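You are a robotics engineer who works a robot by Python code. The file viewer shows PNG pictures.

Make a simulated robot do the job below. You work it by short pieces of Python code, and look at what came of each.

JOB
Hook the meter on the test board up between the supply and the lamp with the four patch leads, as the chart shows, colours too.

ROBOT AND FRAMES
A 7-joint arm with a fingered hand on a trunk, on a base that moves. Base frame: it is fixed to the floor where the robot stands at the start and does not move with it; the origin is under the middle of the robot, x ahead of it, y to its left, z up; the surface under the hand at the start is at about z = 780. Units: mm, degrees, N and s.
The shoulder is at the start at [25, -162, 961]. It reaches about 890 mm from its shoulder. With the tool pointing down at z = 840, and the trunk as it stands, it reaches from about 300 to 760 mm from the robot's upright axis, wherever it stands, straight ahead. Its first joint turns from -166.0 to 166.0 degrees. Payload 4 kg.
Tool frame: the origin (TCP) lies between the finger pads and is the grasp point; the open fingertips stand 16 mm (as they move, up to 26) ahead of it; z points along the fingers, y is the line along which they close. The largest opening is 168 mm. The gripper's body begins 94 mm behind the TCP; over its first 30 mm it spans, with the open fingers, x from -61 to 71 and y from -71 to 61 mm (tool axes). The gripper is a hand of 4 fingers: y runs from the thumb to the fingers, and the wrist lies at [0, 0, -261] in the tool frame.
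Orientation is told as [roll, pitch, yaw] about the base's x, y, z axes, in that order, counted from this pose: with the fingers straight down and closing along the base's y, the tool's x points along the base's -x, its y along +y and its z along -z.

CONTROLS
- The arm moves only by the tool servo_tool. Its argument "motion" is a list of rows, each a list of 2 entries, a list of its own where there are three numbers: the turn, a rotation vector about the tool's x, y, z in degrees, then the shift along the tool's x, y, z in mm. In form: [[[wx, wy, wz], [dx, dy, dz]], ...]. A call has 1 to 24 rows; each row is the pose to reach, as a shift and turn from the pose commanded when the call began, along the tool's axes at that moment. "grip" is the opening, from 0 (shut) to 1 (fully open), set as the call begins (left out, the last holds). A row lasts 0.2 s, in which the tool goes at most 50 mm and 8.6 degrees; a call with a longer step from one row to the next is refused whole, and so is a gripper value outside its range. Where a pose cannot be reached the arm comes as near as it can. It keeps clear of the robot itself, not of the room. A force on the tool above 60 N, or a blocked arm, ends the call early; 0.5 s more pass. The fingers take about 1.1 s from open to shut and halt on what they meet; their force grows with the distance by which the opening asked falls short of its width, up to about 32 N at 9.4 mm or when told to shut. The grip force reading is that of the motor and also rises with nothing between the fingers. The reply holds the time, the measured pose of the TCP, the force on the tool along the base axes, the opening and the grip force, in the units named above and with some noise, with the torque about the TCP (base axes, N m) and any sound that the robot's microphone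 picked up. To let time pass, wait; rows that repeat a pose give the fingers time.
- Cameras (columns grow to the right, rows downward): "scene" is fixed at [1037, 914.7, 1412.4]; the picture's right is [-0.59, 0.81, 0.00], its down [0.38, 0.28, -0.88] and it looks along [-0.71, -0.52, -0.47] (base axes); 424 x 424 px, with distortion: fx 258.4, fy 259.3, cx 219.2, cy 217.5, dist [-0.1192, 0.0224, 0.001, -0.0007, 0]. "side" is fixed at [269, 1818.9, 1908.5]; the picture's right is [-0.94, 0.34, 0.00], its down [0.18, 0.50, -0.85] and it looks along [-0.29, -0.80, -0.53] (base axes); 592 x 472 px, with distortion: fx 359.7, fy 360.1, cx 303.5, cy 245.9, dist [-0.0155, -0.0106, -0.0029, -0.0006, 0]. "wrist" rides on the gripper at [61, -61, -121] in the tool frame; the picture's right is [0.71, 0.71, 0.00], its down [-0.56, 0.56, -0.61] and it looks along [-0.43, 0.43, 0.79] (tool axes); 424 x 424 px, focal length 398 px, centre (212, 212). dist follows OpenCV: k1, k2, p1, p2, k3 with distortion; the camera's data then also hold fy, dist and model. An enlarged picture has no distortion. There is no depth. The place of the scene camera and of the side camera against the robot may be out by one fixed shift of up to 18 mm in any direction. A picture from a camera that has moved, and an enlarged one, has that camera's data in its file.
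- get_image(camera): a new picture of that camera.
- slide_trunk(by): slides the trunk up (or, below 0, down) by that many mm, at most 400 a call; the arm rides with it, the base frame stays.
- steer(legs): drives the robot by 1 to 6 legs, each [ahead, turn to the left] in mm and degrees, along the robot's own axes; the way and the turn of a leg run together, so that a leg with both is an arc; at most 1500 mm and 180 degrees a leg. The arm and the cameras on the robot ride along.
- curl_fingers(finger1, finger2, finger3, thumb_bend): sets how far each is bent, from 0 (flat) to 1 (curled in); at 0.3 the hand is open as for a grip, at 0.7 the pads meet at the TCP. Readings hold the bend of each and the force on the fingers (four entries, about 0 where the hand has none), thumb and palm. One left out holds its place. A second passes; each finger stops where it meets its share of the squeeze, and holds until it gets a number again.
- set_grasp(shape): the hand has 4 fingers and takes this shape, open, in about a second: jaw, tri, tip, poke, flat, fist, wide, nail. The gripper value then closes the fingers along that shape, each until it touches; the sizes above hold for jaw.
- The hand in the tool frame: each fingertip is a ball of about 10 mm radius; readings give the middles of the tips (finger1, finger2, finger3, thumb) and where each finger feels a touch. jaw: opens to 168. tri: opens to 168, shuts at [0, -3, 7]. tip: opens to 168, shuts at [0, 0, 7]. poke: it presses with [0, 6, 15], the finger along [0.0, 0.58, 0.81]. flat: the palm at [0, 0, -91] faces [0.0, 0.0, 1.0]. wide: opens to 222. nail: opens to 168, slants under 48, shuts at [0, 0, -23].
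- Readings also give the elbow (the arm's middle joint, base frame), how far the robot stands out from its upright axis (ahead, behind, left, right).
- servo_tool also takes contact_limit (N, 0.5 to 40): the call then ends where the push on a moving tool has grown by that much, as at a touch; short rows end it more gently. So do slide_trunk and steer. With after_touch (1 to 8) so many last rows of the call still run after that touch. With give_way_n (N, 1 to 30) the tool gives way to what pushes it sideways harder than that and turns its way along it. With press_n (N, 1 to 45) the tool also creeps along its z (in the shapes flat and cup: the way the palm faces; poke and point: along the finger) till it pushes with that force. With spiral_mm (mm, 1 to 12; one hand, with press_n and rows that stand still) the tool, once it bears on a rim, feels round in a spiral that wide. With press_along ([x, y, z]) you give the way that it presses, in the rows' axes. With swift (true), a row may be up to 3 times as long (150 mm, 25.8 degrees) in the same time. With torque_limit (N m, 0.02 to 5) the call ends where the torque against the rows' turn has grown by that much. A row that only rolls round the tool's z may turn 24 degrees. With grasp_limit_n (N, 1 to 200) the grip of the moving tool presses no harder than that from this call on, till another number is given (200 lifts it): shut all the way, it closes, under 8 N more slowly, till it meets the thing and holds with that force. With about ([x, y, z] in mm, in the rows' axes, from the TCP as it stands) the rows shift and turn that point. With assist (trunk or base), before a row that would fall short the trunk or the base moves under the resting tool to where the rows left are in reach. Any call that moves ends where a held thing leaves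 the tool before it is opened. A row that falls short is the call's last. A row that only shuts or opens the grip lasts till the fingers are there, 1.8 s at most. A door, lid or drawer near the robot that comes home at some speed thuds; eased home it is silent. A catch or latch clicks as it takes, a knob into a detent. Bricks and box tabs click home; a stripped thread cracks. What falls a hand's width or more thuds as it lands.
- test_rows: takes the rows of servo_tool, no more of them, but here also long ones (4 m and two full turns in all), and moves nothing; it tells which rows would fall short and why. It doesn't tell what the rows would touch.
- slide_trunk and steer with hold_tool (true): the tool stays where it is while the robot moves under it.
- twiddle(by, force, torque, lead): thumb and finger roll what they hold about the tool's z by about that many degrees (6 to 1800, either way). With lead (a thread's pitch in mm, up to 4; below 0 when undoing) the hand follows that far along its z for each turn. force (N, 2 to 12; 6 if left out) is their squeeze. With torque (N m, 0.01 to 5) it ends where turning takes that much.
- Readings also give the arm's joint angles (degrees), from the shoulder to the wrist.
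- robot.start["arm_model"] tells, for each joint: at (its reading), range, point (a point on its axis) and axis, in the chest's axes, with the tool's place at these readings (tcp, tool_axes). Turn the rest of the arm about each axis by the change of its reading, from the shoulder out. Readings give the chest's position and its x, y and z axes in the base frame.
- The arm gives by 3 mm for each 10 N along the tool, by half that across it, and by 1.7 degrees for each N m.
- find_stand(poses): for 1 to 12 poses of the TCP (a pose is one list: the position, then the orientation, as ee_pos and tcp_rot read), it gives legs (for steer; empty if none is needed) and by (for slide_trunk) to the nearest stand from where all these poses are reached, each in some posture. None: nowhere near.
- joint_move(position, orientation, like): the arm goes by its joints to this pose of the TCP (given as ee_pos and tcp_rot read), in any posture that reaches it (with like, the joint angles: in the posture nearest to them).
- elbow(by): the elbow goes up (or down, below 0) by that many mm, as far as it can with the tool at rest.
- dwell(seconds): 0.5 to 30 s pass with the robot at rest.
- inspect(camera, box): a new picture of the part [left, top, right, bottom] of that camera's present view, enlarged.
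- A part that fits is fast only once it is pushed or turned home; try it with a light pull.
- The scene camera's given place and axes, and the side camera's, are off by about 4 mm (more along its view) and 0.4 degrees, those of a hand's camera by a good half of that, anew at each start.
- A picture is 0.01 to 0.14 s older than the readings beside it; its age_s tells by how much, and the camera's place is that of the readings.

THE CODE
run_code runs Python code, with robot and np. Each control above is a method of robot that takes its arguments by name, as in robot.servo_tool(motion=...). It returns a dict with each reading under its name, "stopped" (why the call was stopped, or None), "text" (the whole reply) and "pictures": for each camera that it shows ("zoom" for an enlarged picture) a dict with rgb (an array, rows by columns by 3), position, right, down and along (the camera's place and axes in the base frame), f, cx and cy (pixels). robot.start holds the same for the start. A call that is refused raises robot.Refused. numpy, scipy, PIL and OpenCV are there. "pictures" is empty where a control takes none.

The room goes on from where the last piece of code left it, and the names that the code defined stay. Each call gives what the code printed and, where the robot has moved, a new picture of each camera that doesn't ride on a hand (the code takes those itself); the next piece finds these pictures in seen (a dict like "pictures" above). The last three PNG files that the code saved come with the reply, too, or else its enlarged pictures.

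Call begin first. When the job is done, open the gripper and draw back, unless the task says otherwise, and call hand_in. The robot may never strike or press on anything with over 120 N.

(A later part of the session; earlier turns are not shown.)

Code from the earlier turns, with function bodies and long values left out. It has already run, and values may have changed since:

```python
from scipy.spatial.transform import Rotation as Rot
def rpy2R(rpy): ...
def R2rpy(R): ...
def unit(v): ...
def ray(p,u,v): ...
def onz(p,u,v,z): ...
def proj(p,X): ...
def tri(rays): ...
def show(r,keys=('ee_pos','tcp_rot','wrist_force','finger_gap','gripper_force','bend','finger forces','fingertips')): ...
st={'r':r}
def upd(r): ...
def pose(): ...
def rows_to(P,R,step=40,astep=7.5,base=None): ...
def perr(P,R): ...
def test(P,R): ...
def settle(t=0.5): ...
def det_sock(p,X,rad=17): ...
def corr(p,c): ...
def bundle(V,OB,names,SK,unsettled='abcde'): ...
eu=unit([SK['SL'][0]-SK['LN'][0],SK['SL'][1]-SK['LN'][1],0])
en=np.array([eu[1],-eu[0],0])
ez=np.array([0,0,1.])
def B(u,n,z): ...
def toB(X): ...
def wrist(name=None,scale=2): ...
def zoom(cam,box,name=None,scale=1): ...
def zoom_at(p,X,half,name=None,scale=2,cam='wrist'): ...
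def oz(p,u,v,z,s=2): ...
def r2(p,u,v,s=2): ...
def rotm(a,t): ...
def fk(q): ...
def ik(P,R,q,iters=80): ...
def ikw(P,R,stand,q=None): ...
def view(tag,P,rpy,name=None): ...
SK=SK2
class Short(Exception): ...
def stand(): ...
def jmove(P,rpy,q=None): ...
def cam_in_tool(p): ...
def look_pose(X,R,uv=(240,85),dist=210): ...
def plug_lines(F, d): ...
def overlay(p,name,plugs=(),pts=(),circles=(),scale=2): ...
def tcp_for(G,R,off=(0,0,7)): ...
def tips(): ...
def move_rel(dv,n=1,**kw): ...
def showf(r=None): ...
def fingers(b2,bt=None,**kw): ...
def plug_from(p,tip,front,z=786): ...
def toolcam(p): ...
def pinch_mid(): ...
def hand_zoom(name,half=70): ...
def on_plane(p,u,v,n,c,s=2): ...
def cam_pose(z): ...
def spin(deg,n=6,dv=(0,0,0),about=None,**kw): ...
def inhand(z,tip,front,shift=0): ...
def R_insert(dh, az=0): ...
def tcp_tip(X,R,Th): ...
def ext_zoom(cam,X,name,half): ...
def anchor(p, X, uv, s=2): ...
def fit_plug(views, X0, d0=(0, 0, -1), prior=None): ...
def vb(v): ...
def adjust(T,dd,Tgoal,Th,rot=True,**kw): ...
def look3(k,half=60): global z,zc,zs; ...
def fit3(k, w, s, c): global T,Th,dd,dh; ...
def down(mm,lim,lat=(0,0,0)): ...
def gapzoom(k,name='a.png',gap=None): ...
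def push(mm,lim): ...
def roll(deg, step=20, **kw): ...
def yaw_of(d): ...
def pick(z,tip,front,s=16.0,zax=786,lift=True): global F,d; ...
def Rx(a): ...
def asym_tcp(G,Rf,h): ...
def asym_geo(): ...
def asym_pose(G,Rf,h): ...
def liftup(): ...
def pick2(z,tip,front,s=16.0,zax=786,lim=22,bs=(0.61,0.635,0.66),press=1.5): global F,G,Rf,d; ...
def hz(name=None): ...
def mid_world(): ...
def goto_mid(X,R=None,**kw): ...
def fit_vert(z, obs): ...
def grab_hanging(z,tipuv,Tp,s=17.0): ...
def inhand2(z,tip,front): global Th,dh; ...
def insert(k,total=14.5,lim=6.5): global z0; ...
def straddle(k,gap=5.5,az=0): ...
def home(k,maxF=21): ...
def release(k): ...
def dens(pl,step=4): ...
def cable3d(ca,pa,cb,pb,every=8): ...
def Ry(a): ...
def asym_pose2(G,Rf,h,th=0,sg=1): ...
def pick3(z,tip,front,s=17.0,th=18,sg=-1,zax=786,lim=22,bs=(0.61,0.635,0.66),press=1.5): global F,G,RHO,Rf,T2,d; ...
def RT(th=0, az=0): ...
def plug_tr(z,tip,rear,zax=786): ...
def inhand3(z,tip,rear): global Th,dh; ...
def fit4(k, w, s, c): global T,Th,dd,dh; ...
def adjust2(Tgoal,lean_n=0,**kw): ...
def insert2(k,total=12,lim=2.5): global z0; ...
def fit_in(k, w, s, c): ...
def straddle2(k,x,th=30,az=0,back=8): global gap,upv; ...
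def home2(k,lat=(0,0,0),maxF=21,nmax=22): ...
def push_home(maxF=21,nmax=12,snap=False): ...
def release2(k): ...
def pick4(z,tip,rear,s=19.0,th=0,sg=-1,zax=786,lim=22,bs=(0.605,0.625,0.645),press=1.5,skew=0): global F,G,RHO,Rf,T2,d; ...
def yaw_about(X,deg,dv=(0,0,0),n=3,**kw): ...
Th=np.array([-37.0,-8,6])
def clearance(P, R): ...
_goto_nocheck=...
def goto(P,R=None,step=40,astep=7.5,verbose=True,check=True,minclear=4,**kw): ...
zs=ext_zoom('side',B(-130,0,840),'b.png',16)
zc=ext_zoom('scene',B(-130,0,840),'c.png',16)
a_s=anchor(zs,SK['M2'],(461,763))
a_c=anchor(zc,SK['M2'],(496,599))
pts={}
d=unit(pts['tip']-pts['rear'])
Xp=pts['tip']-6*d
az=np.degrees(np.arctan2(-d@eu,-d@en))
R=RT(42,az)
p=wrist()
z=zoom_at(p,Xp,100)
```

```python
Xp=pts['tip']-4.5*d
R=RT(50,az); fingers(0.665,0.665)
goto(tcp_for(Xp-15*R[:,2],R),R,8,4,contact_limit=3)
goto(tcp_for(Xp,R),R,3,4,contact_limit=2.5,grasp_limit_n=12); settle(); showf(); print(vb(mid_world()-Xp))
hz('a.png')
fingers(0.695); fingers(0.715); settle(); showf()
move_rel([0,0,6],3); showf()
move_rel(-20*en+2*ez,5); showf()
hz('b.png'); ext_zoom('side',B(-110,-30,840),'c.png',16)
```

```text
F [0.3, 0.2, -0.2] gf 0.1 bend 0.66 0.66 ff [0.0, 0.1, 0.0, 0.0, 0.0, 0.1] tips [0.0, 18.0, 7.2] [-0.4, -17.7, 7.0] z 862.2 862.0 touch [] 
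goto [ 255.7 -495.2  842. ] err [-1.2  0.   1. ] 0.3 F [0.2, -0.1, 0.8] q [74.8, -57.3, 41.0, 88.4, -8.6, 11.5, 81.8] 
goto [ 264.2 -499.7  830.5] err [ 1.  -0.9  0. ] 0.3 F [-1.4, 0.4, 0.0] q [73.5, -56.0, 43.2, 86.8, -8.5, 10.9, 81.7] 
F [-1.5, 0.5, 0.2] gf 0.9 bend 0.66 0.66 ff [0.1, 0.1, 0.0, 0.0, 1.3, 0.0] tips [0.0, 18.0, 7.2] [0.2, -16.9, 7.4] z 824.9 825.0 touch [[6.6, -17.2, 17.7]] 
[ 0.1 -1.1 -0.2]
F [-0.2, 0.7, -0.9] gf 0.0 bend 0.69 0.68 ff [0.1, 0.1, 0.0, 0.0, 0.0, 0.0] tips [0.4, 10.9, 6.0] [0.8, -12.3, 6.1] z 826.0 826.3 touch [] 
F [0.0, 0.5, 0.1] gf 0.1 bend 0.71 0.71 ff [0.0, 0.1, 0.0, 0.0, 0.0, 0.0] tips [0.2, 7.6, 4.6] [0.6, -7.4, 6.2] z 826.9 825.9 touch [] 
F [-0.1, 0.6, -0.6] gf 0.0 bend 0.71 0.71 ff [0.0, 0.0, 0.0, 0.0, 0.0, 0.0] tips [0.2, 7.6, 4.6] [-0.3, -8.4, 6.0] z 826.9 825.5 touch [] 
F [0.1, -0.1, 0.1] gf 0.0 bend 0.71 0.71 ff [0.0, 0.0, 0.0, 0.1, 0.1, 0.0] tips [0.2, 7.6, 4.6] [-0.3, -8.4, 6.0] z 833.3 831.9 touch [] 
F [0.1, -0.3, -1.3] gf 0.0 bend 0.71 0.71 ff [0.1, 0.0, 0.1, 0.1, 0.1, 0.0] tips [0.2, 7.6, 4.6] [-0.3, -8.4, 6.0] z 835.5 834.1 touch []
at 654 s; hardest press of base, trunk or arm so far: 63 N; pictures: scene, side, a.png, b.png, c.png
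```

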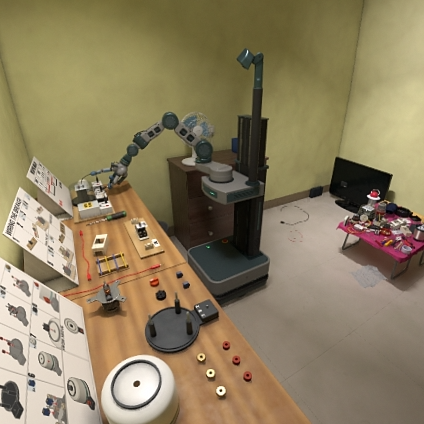

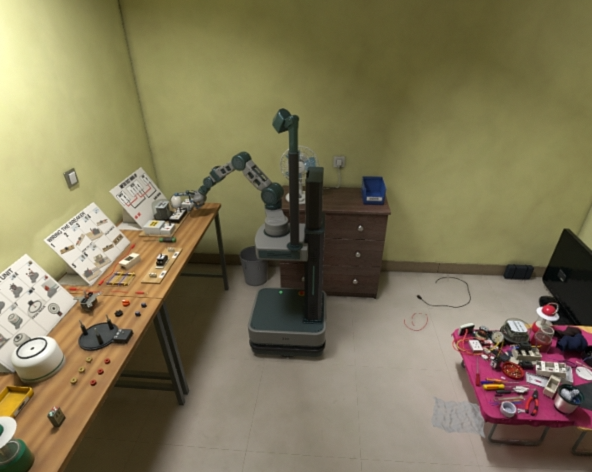

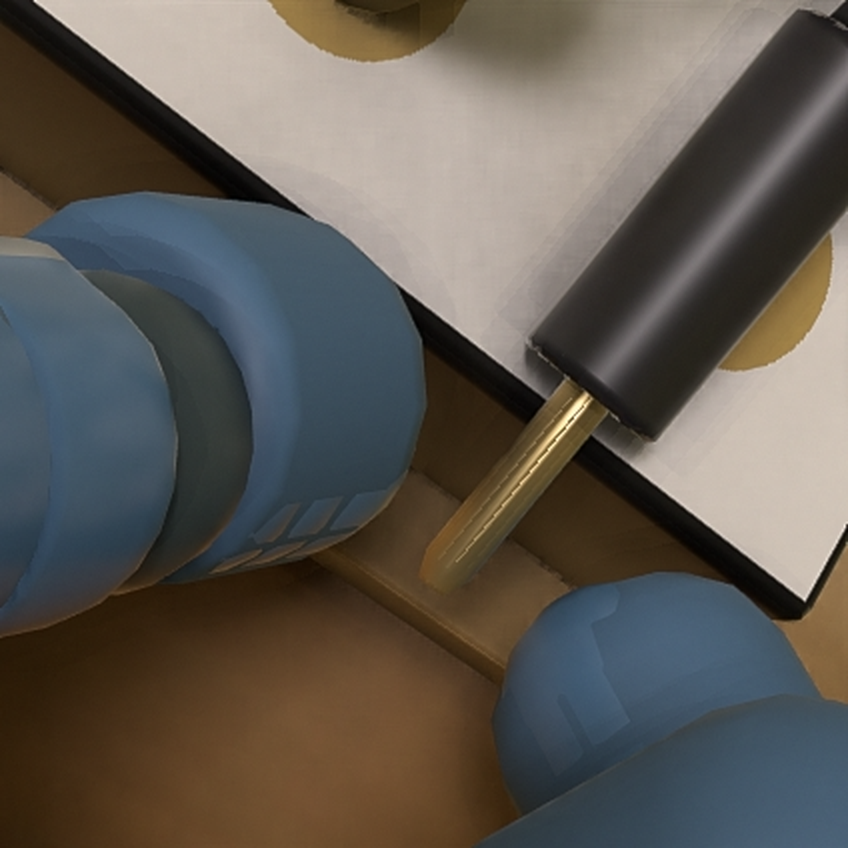

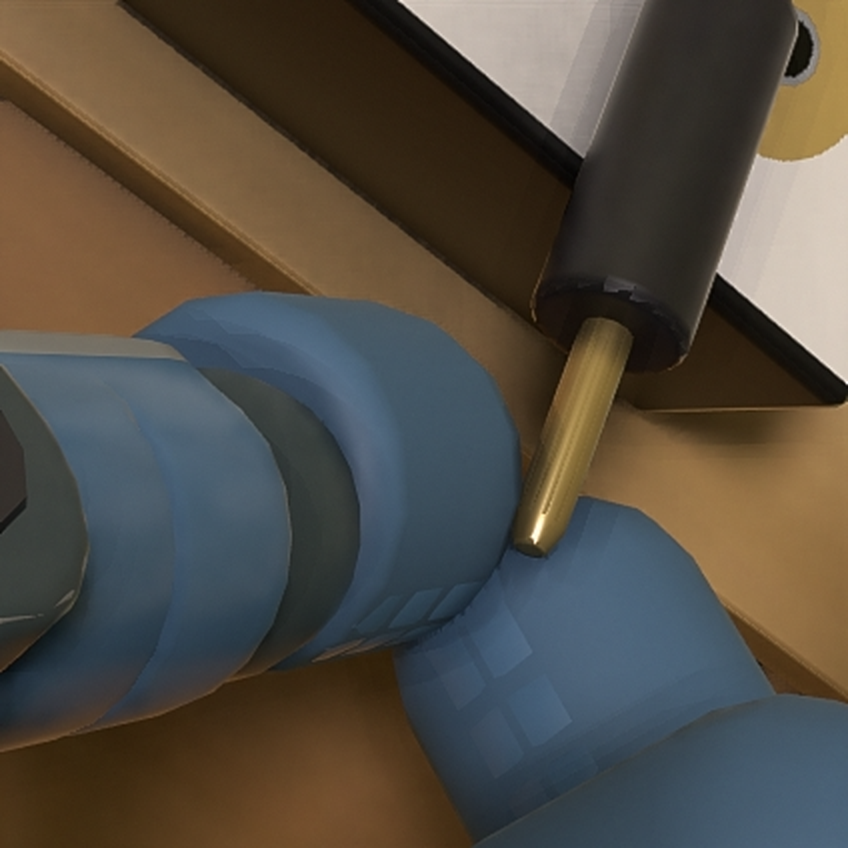

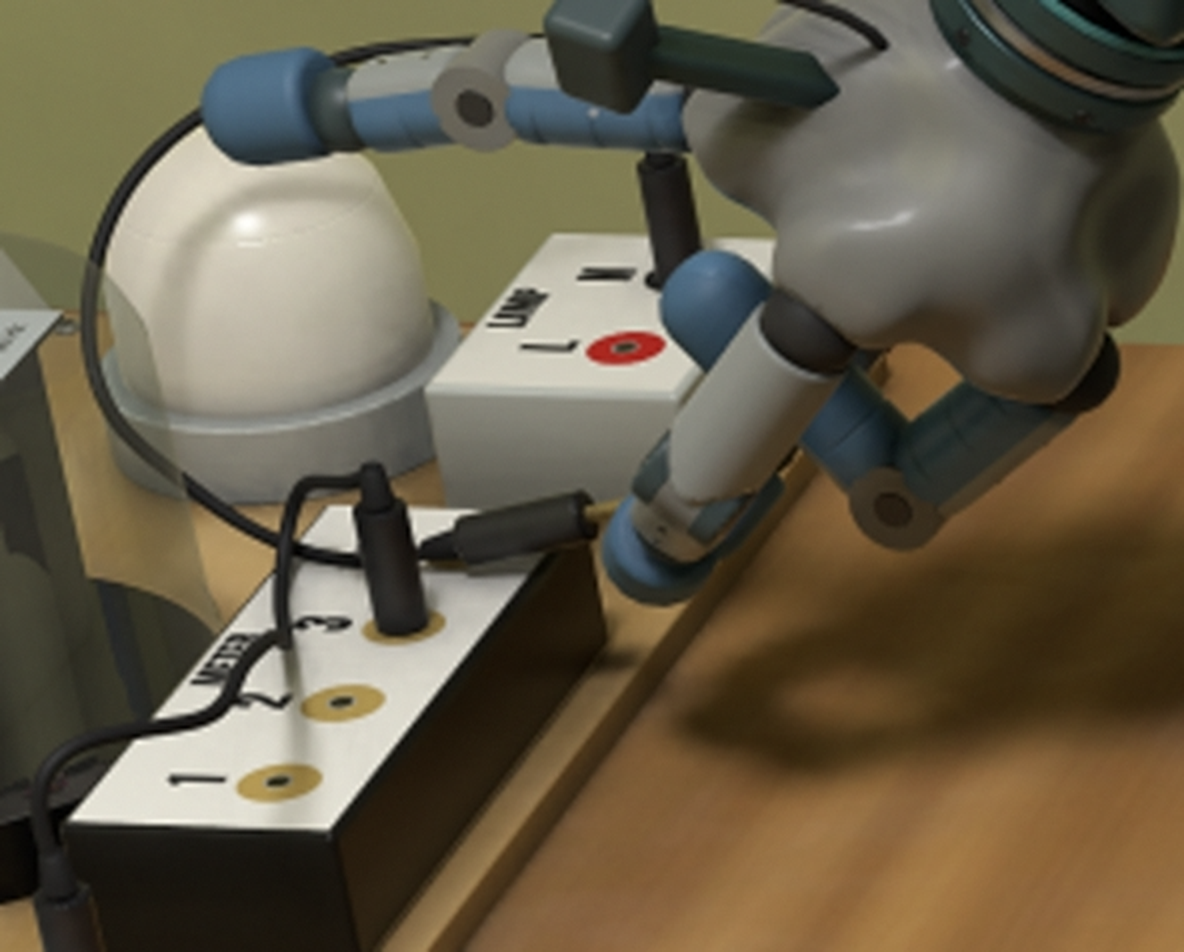

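```python
move_rel(-14*ez-1*en,7,contact_limit=3); settle(); ext_zoom('side',B(-110,-30,830),'a.png',12)
move_rel(-14*ez-5*en,7,contact_limit=3); settle(); showf(); ext_zoom('side',B(-110,-30,830),'b.png',12); hz('c.png')
```

```text
F [0.0, 0.3, 0.4] gf 0.1 bend 0.71 0.71 ff [0.0, 0.0, 0.0, 0.0, 0.0, 0.0] tips [0.2, 7.6, 4.6] [-0.3, -8.4, 6.0] z 806.3 804.9 touch []
at 659 s; hardest press of base, trunk or arm so far: 63 N; pictures: scene, side, a.png, b.png, c.png
```

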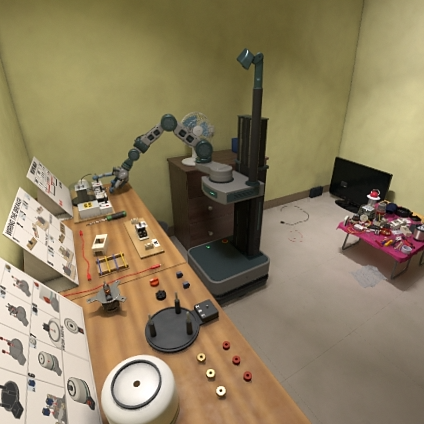

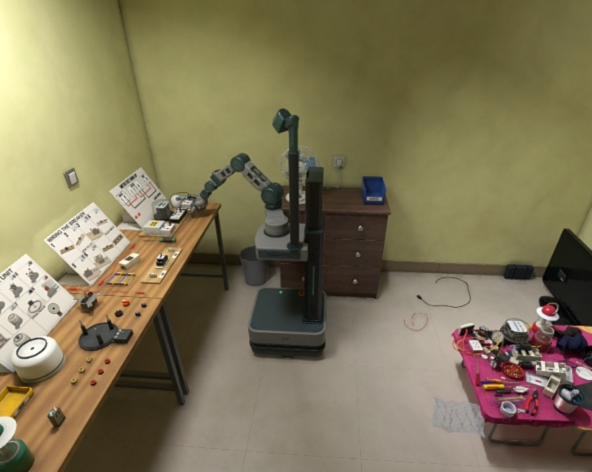

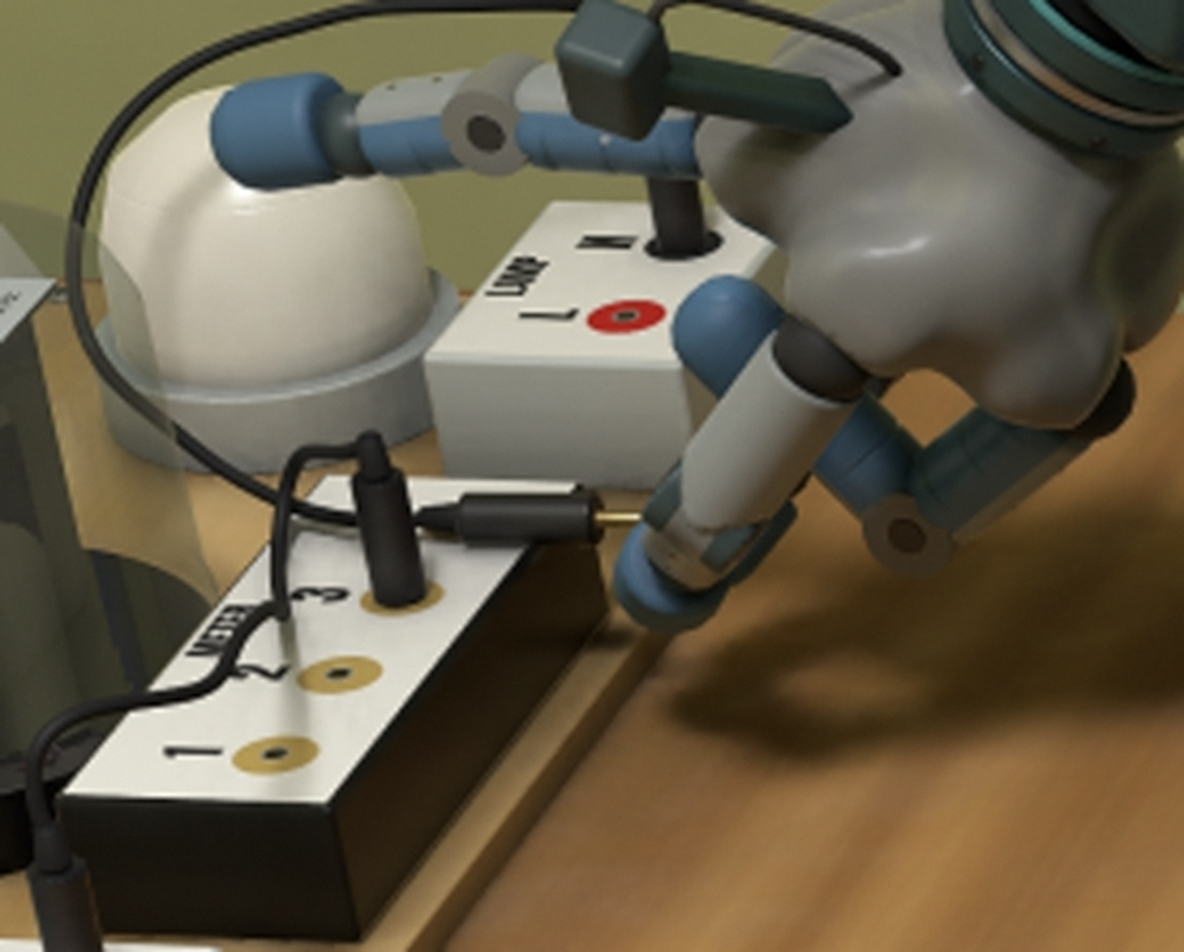

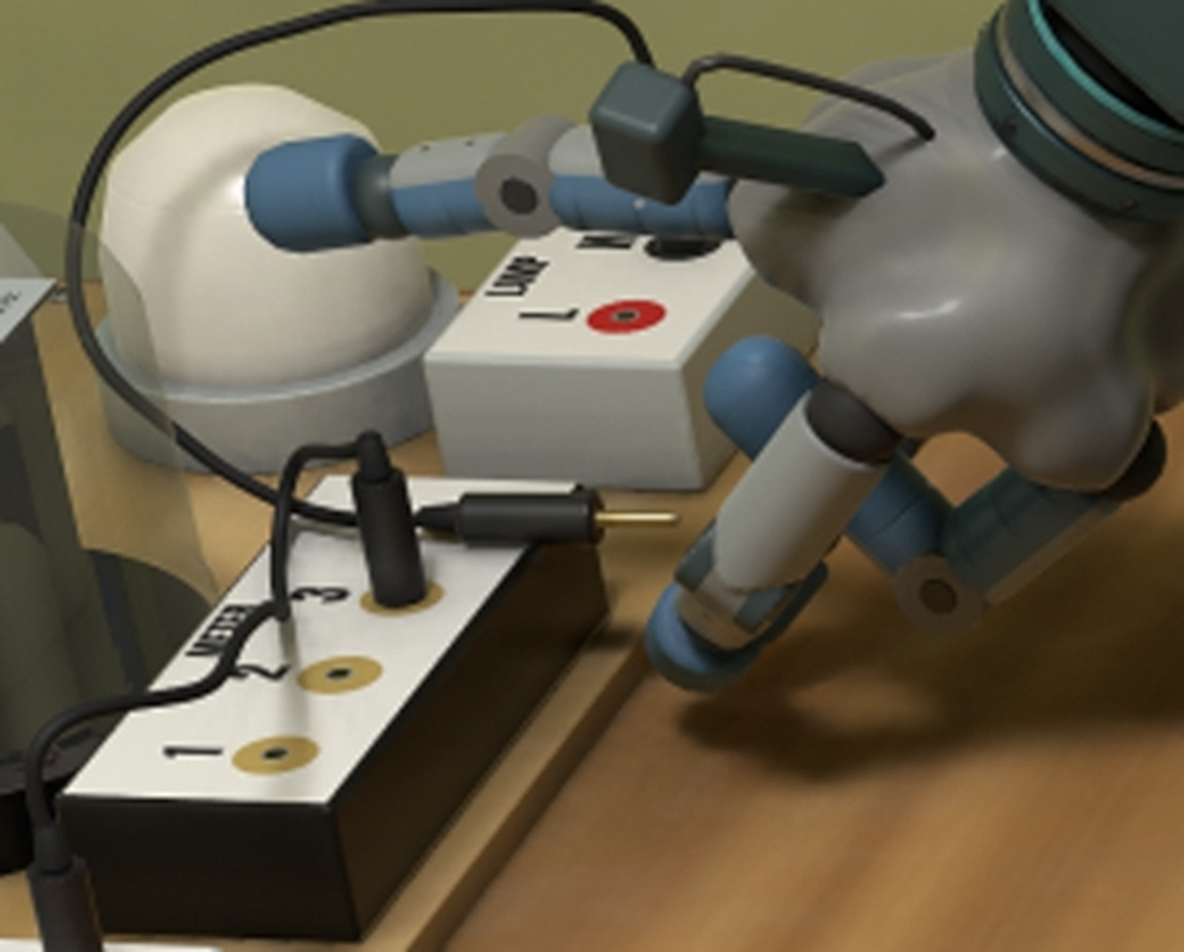

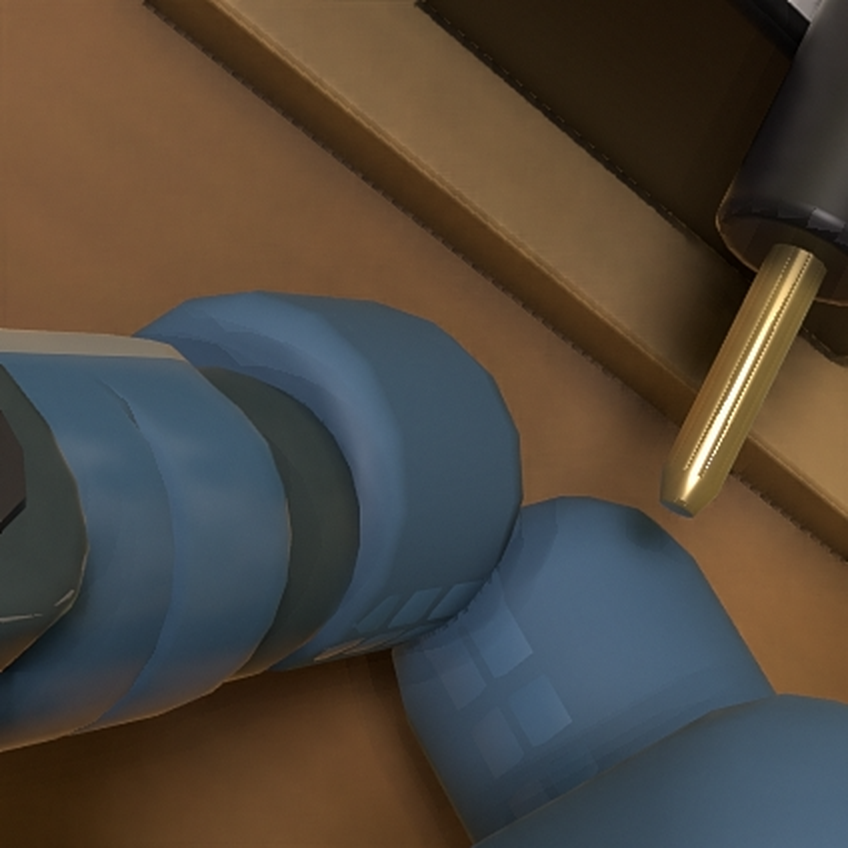

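```python
move_rel(-18*en,3); fingers(0.65,0.65); R=RT(50,0)
goto(tcp_for(B(-108,-62,850),R),R,10,4); settle()
p=wrist(); z=zoom_at(p,B(-106,-28,830),90,'a.png'); zs=ext_zoom('side',B(-110,-30,830),'b.png',12); zc=ext_zoom('scene',B(-110,-30,830),'c.png',12)
```

```text
F [-1.3, 0.1, -0.1] gf 0.1 bend 0.66 0.65 ff [0.0, 0.0, 0.1, 0.0, 0.0, 0.0] tips [-0.5, 19.3, 6.0] [0.3, -19.6, 6.5] z 805.7 806.0 touch [] 
goto [ 234.7 -490.   855.4] err [-0.9 -0.4  1.5] 0.2 F [-0.9, -0.8, -0.1] q [78.9, -58.8, 38.2, 90.8, -12.7, 12.2, 77.5]
at 663 s; hardest press of base, trunk or arm so far: 63 N; pictures: scene, side, a.png, b.png, c.png
```

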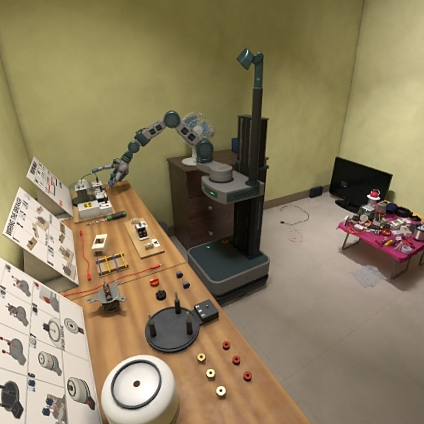

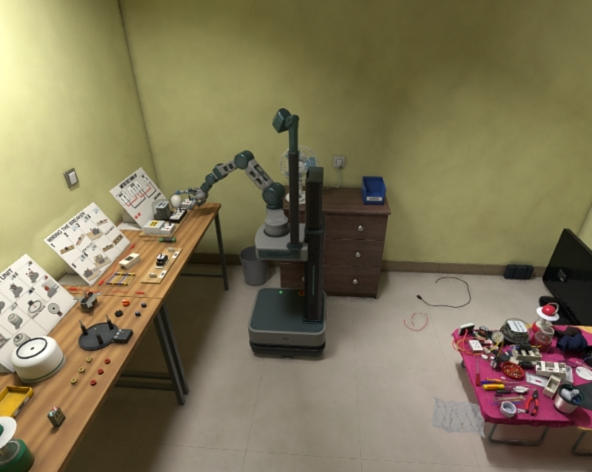

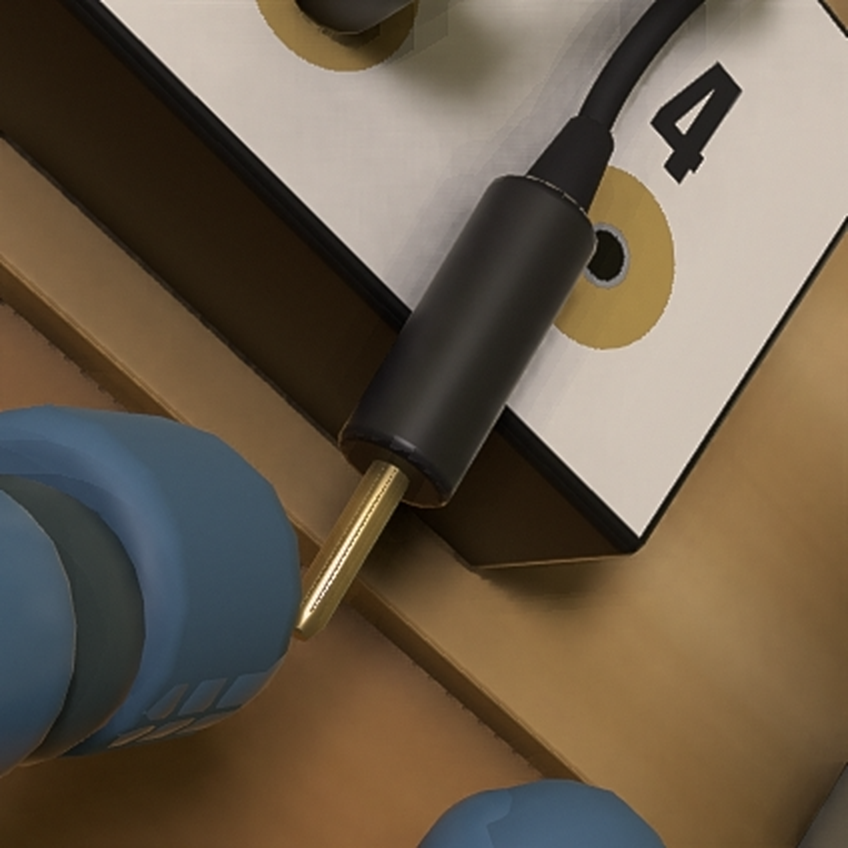

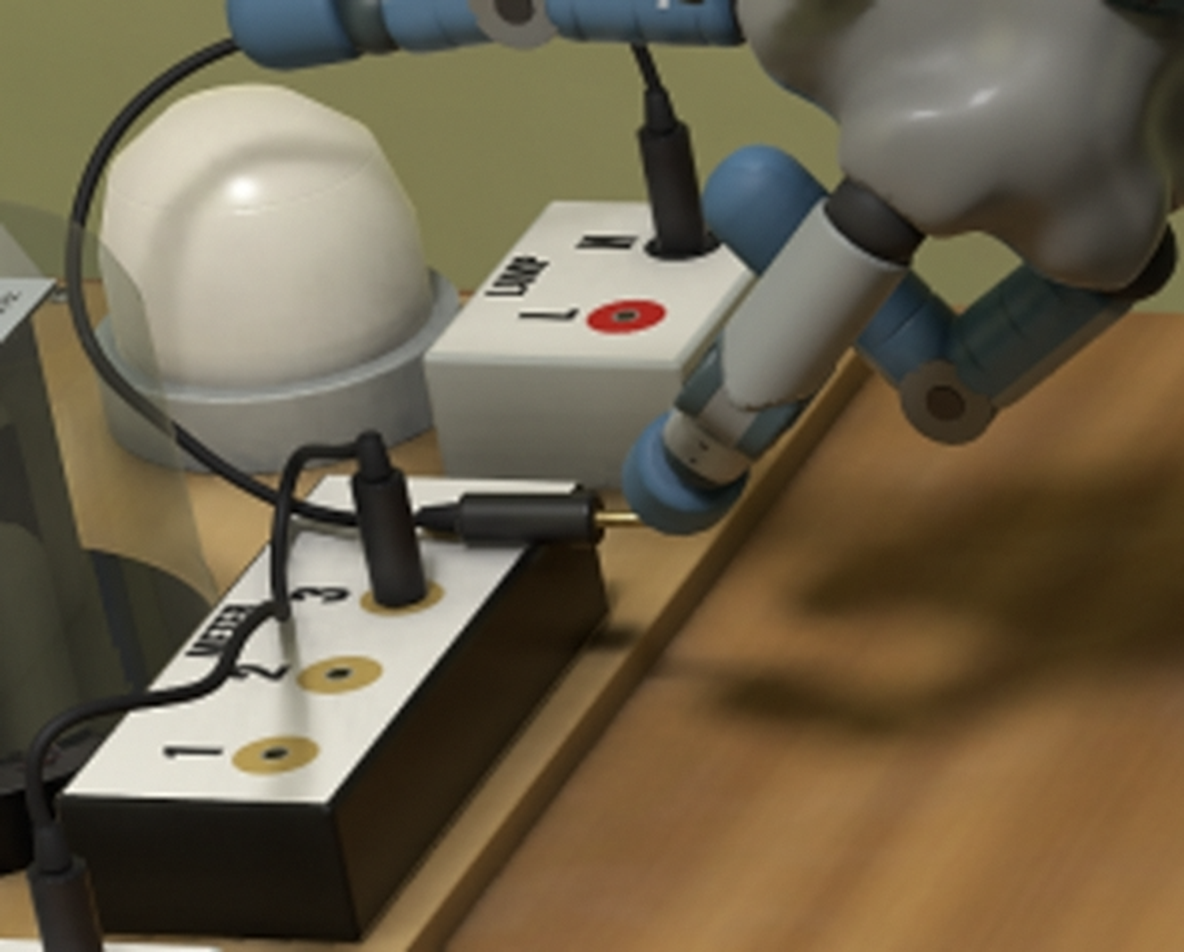

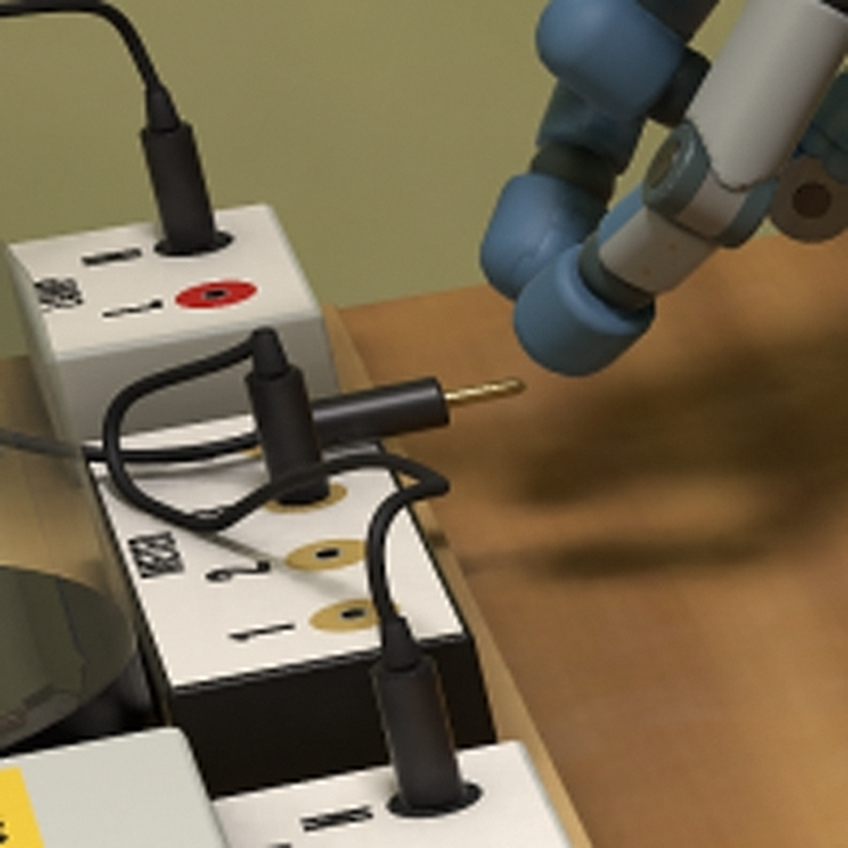

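```python
cw=anchor(z,SK['M4'],(606,255)); a_s=anchor(zs,SK['M2'],(339,674)); a_c=anchor(zc,SK['M2'],(328,553))
Tq,d=fit_plug([(cw,0.2,[(0,(303,634)),(18,(392,468)),(48,(547,205))]),(a_s,0.5,[(0,(680,519)),(48,(457,518))]),(a_c,0.5,[(0,(524,385)),(18,(444,402))])],B(-108,-52,830),-en)
print(toB(Tq),np.round(vb(d),3).tolist(),toB(Tq-18*d))
Xp=Tq-24.5*d; print(toB(Xp))
az=np.degrees(np.arctan2(-d@eu,-d@en)); print('az',az)
Pz,Rz=cam_pose(cw); R=RT(45,az)
rows=rows_to(tcp_for(Xp,R,(0,0,7.2)),R,3,3,base=(Pz,Rz))
fingers(0.645,0.645)
upd(robot.servo_tool(motion=rows,contact_limit=2.5,grasp_limit_n=22)); settle(); showf(); print(vb(mid_world()-Xp))
hz('a.png'); ext_zoom('side',B(-110,-30,830),'b.png',12); ext_zoom('scene',B(-110,-30,830),'c.png',12)
```

```text
fit rms 0.82 sd [0.13, 0.26, 0.38] [0.5, 0.5]
[-107.7  -52.6  829.1] [-0.092, -0.996, -0.021] [-106.   -34.7  829.5]
[-105.4  -28.2  829.7]
az 5.259061254590825
F [0.4, 0.2, -0.3] gf 0.1 bend 0.64 0.64 ff [0.1, 0.0, 0.0, 0.1, 0.0, 0.0] tips [0.3, 21.6, 7.7] [0.1, -21.6, 7.1] z 848.8 849.1 touch [] 
F [-1.1, 0.3, 1.9] gf 1.0 bend 0.64 0.64 ff [0.1, 1.9, 0.0, 0.0, 0.1, 0.0] tips [1.0, 20.8, 6.3] [0.1, -21.6, 7.1] z 832.1 831.0 touch [[0.2, 22.2, 17.6]] 
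[ 1.9 -1.   1.9]
at 668 s; hardest press of base, trunk or arm so far: 63 N; pictures: scene, side, a.png, b.png, c.png
```

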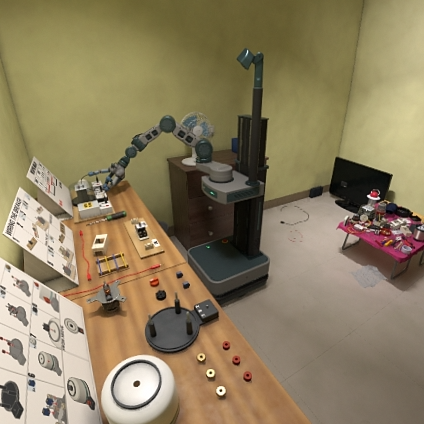

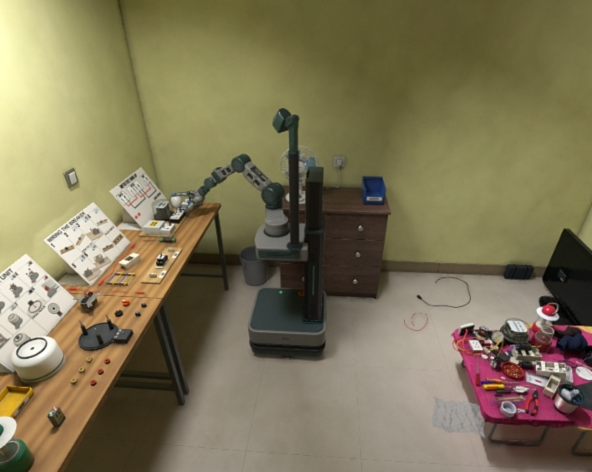

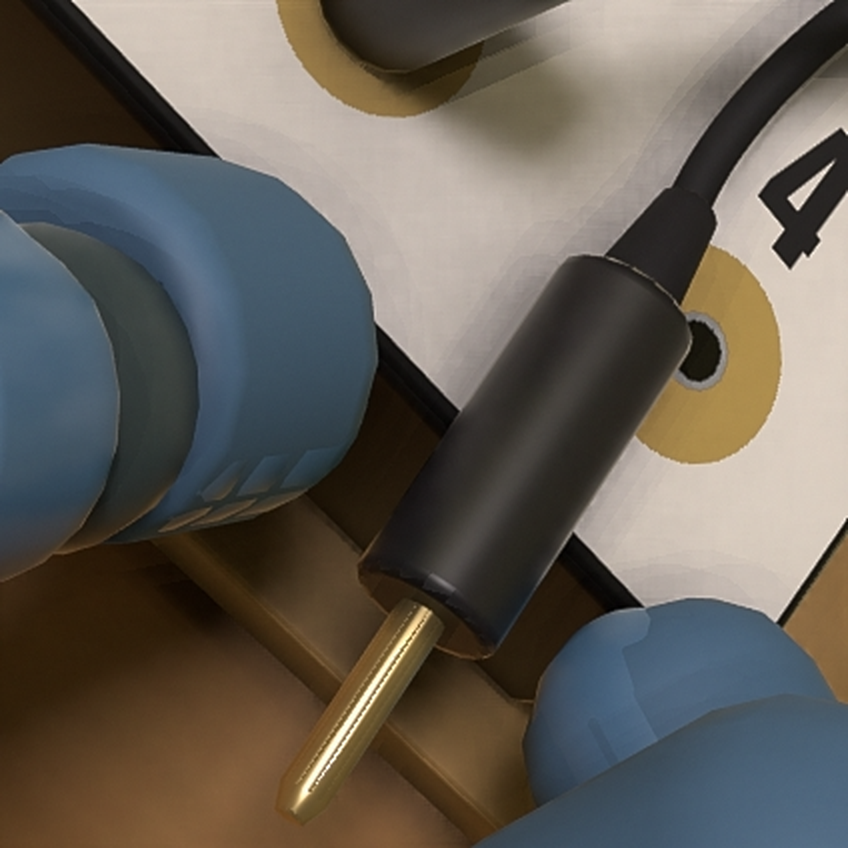

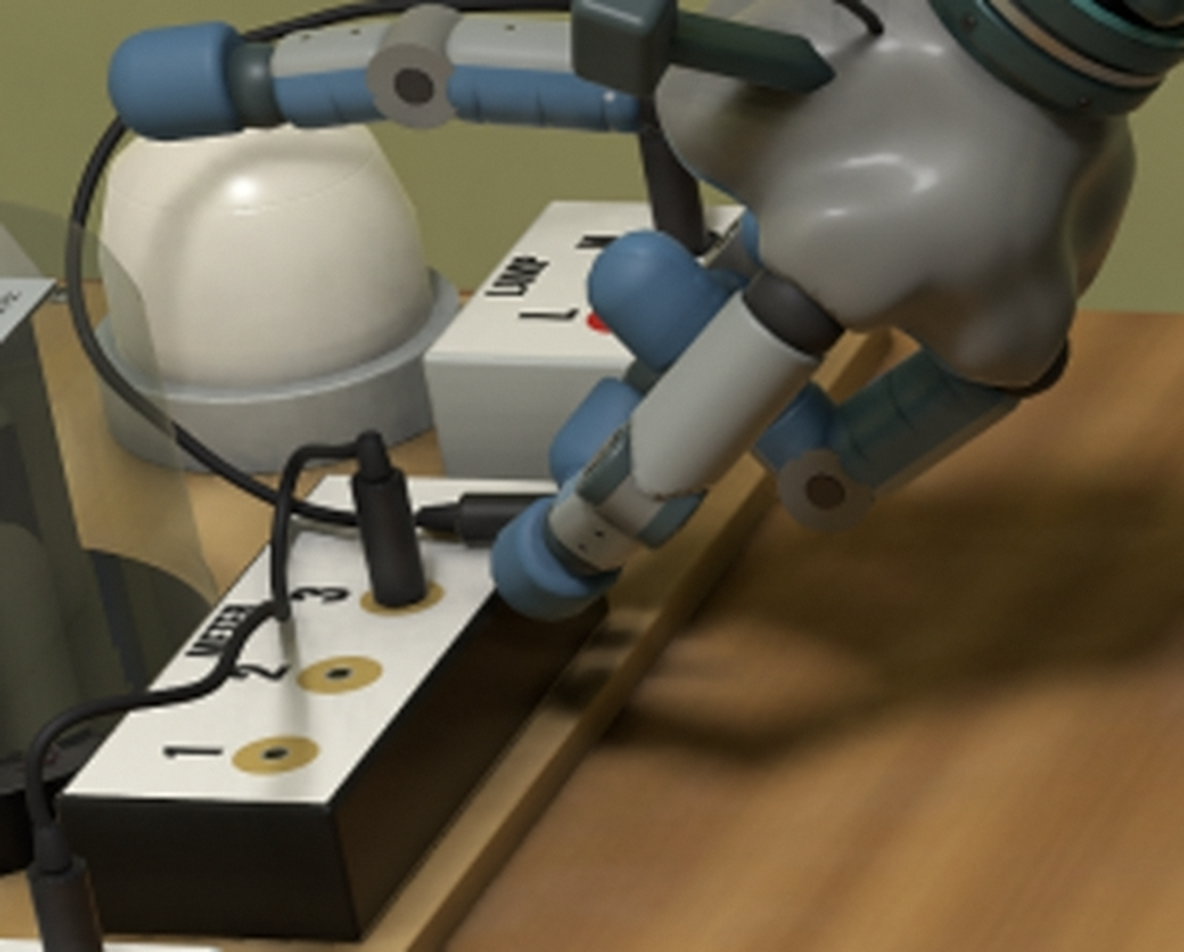

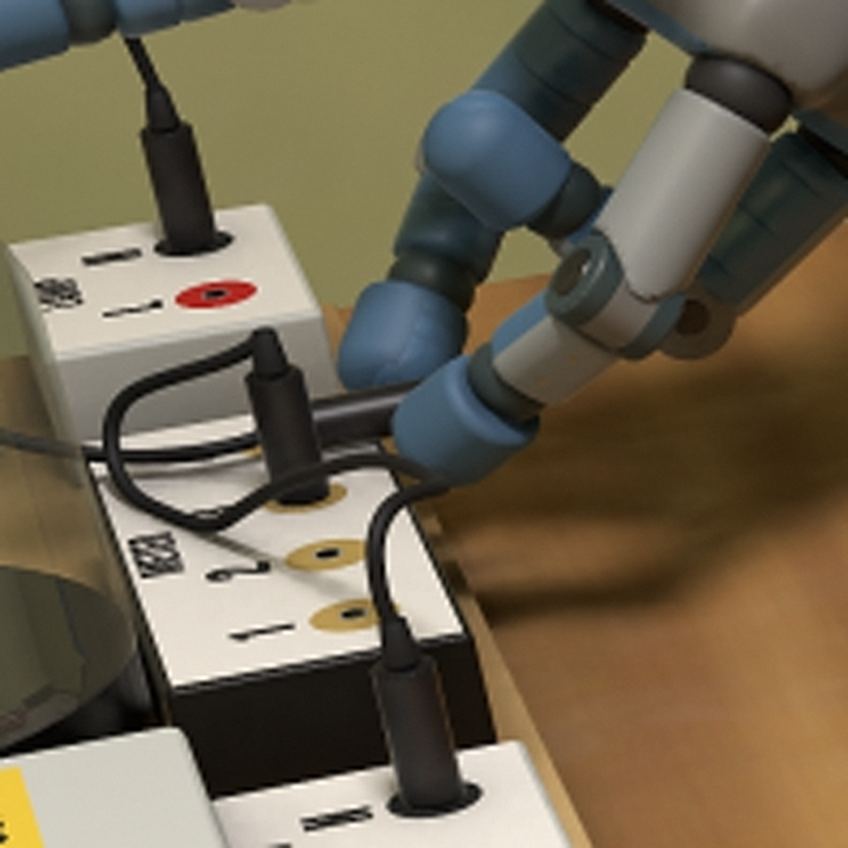

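```python
move_rel(-0.5*en-0.8*eu,1)
fingers(0.67); fingers(0.69); fingers(0.715); settle(); showf()
move_rel(-4*en+1*ez,3); settle(); showf()
z=hz('a.png'); ext_zoom('side',B(-110,-30,830),'b.png',12); ext_zoom('scene',B(-110,-30,830),'c.png',12); print(toB(mid_world()))
```

```text
F [-0.3, 0.3, 0.4] gf 0.9 bend 0.67 0.67 ff [0.0, 0.2, 0.0, 0.1, 0.1, 0.0] tips [0.0, 17.5, 6.0] [-0.6, -15.3, 5.8] z 831.9 831.7 touch [] 
F [-2.9, 1.5, 1.9] gf 10.2 bend 0.67 0.68 ff [0.1, 12.1, 0.0, 0.1, 8.4, 0.1] tips [-0.7, 14.2, 7.9] [0.1, -11.9, 5.8] z 832.0 834.1 touch [[0.3, 8.0, 10.7], [0.2, -4.6, 7.7]] 
F [-2.8, 2.4, 2.9] gf 14.2 bend 0.67 0.7 ff [0.0, 16.4, 0.0, 0.0, 11.9, 0.0] tips [-0.5, 14.9, 9.4] [0.6, -9.9, 8.3] z 830.8 832.3 touch [[-0.6, 11.0, 11.4], [0.2, -2.8, 7.4]] 
F [-1.9, 2.9, 3.2] gf 13.9 bend 0.67 0.7 ff [0.0, 16.2, 0.0, 0.1, 11.9, 0.1] tips [0.2, 14.6, 7.8] [0.6, -9.9, 8.3] z 831.9 831.8 touch [[-0.3, 9.5, 10.9], [-0.2, -3.5, 7.8]] 
F [0.5, 0.0, 0.7] gf 9.3 bend 0.66 0.7 ff [0.0, 9.1, 0.1, 0.0, 9.1, 0.0] tips [-0.4, 16.5, 8.8] [-0.9, -8.9, 7.3] z 829.1 829.8 touch [[-0.4, 9.6, 7.7], [0.3, -2.1, 8.0]] 
[-109.2  -32.8  829.4]
at 674 s; hardest press of base, trunk or arm so far: 63 N; pictures: scene, side, a.png, b.png, c.png
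```

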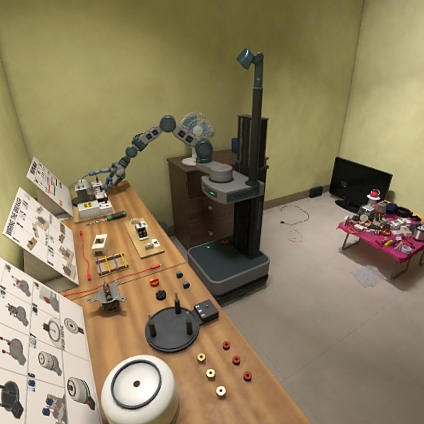

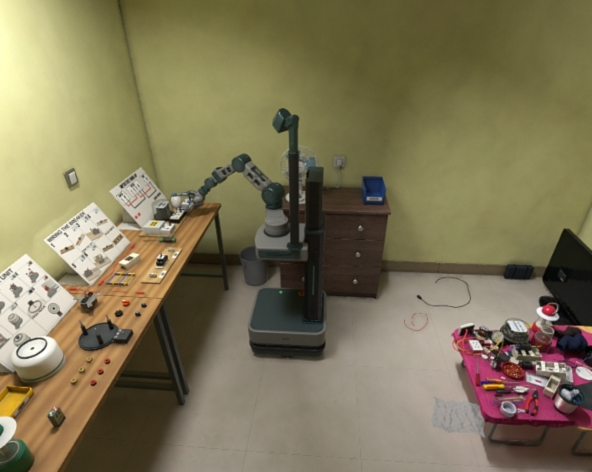

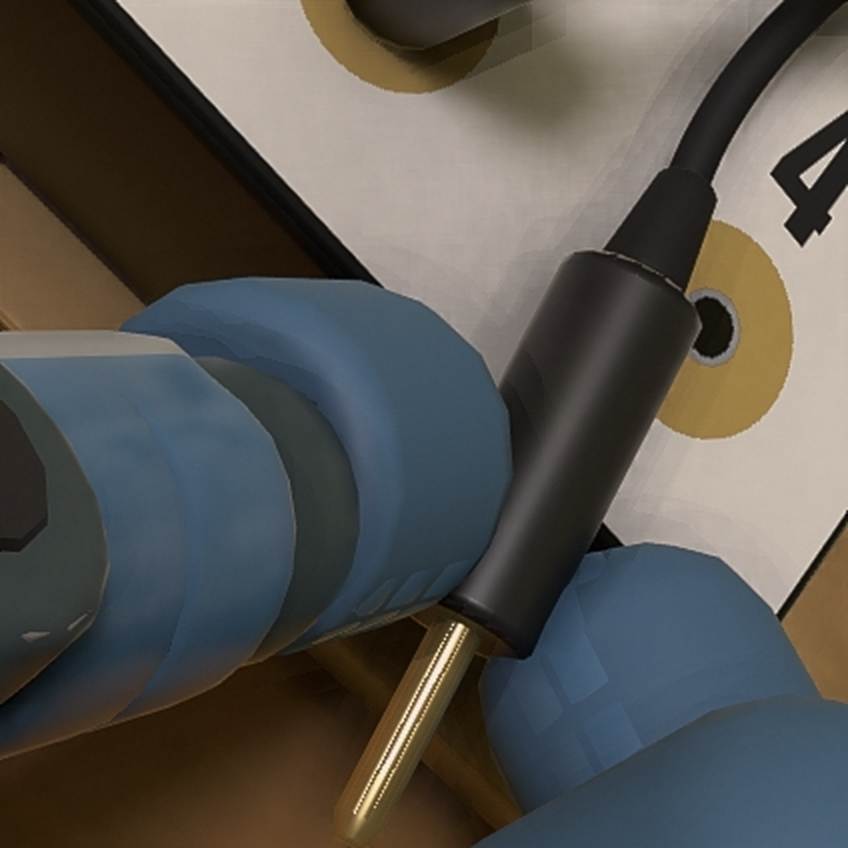

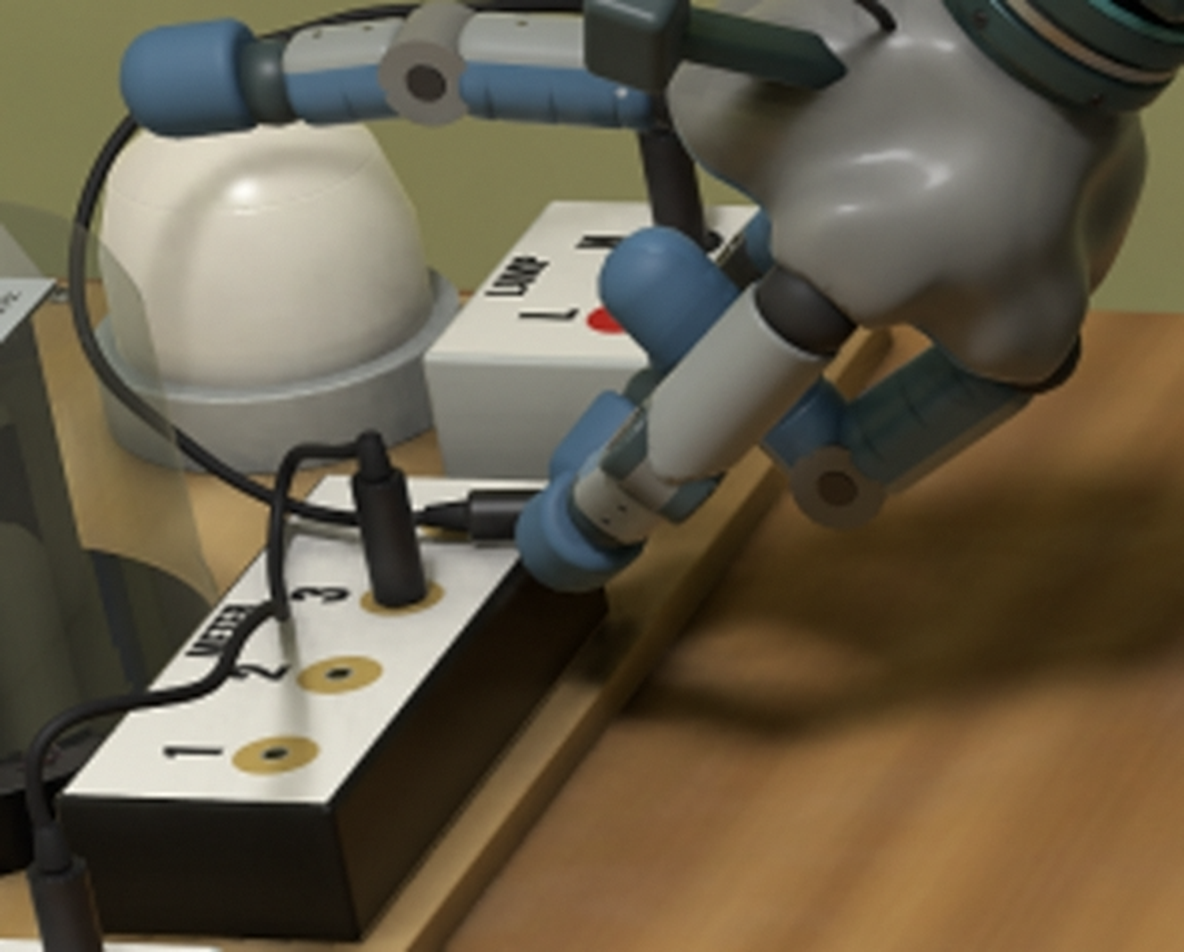

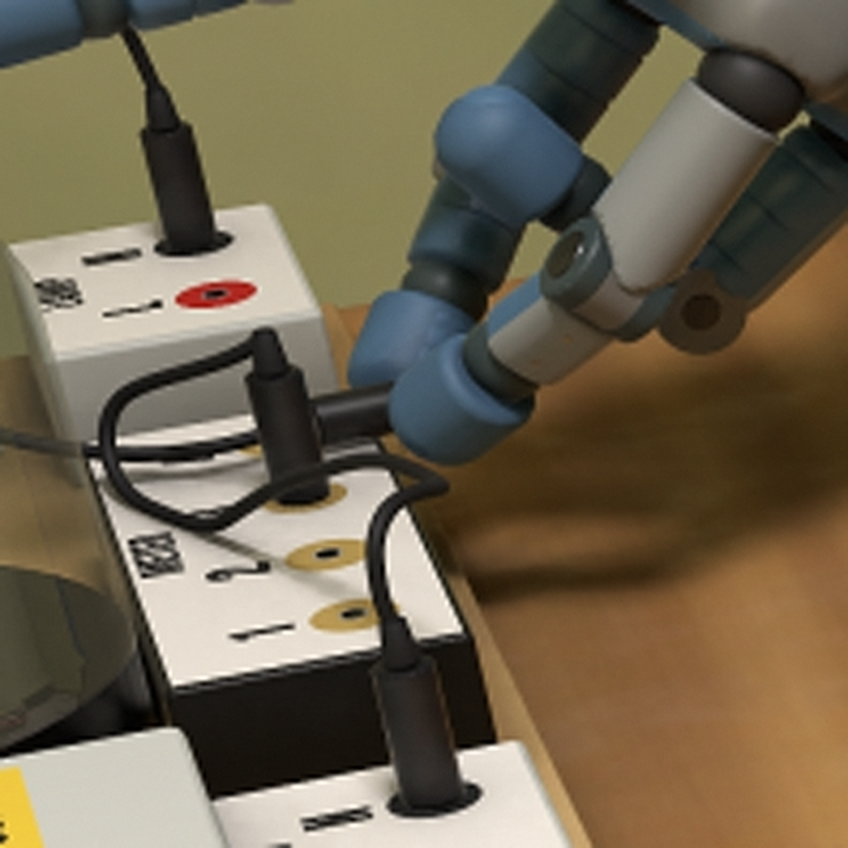

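```python
r=move_rel(-1*en-10*ez,10,contact_limit=5); showf(); print(toB(mid_world()))
ext_zoom('side',B(-110,-30,830),'a.png',12)
if not r['stopped']:
    r=move_rel(-10*ez,10,contact_limit=5); showf(); print(toB(mid_world()))
settle(); zs=ext_zoom('side',B(-110,-30,830),'b.png',12); p=wrist('c.png')
```

```text
F [-2.7, 0.3, 1.9] gf 10.9 bend 0.66 0.7 ff [0.1, 11.0, 0.0, 0.0, 9.9, 0.1] tips [-0.4, 16.5, 8.8] [-0.9, -8.9, 7.3] z 829.2 829.8 touch [[0.5, 10.8, 9.0], [0.5, -2.2, 8.3]] stopped in row 6: the force on the tool changed by
[-108.9  -31.8  829.5]
at 676 s; hardest press of base, trunk or arm so far: 63 N; pictures: scene, side, a.png, b.png, c.png
```

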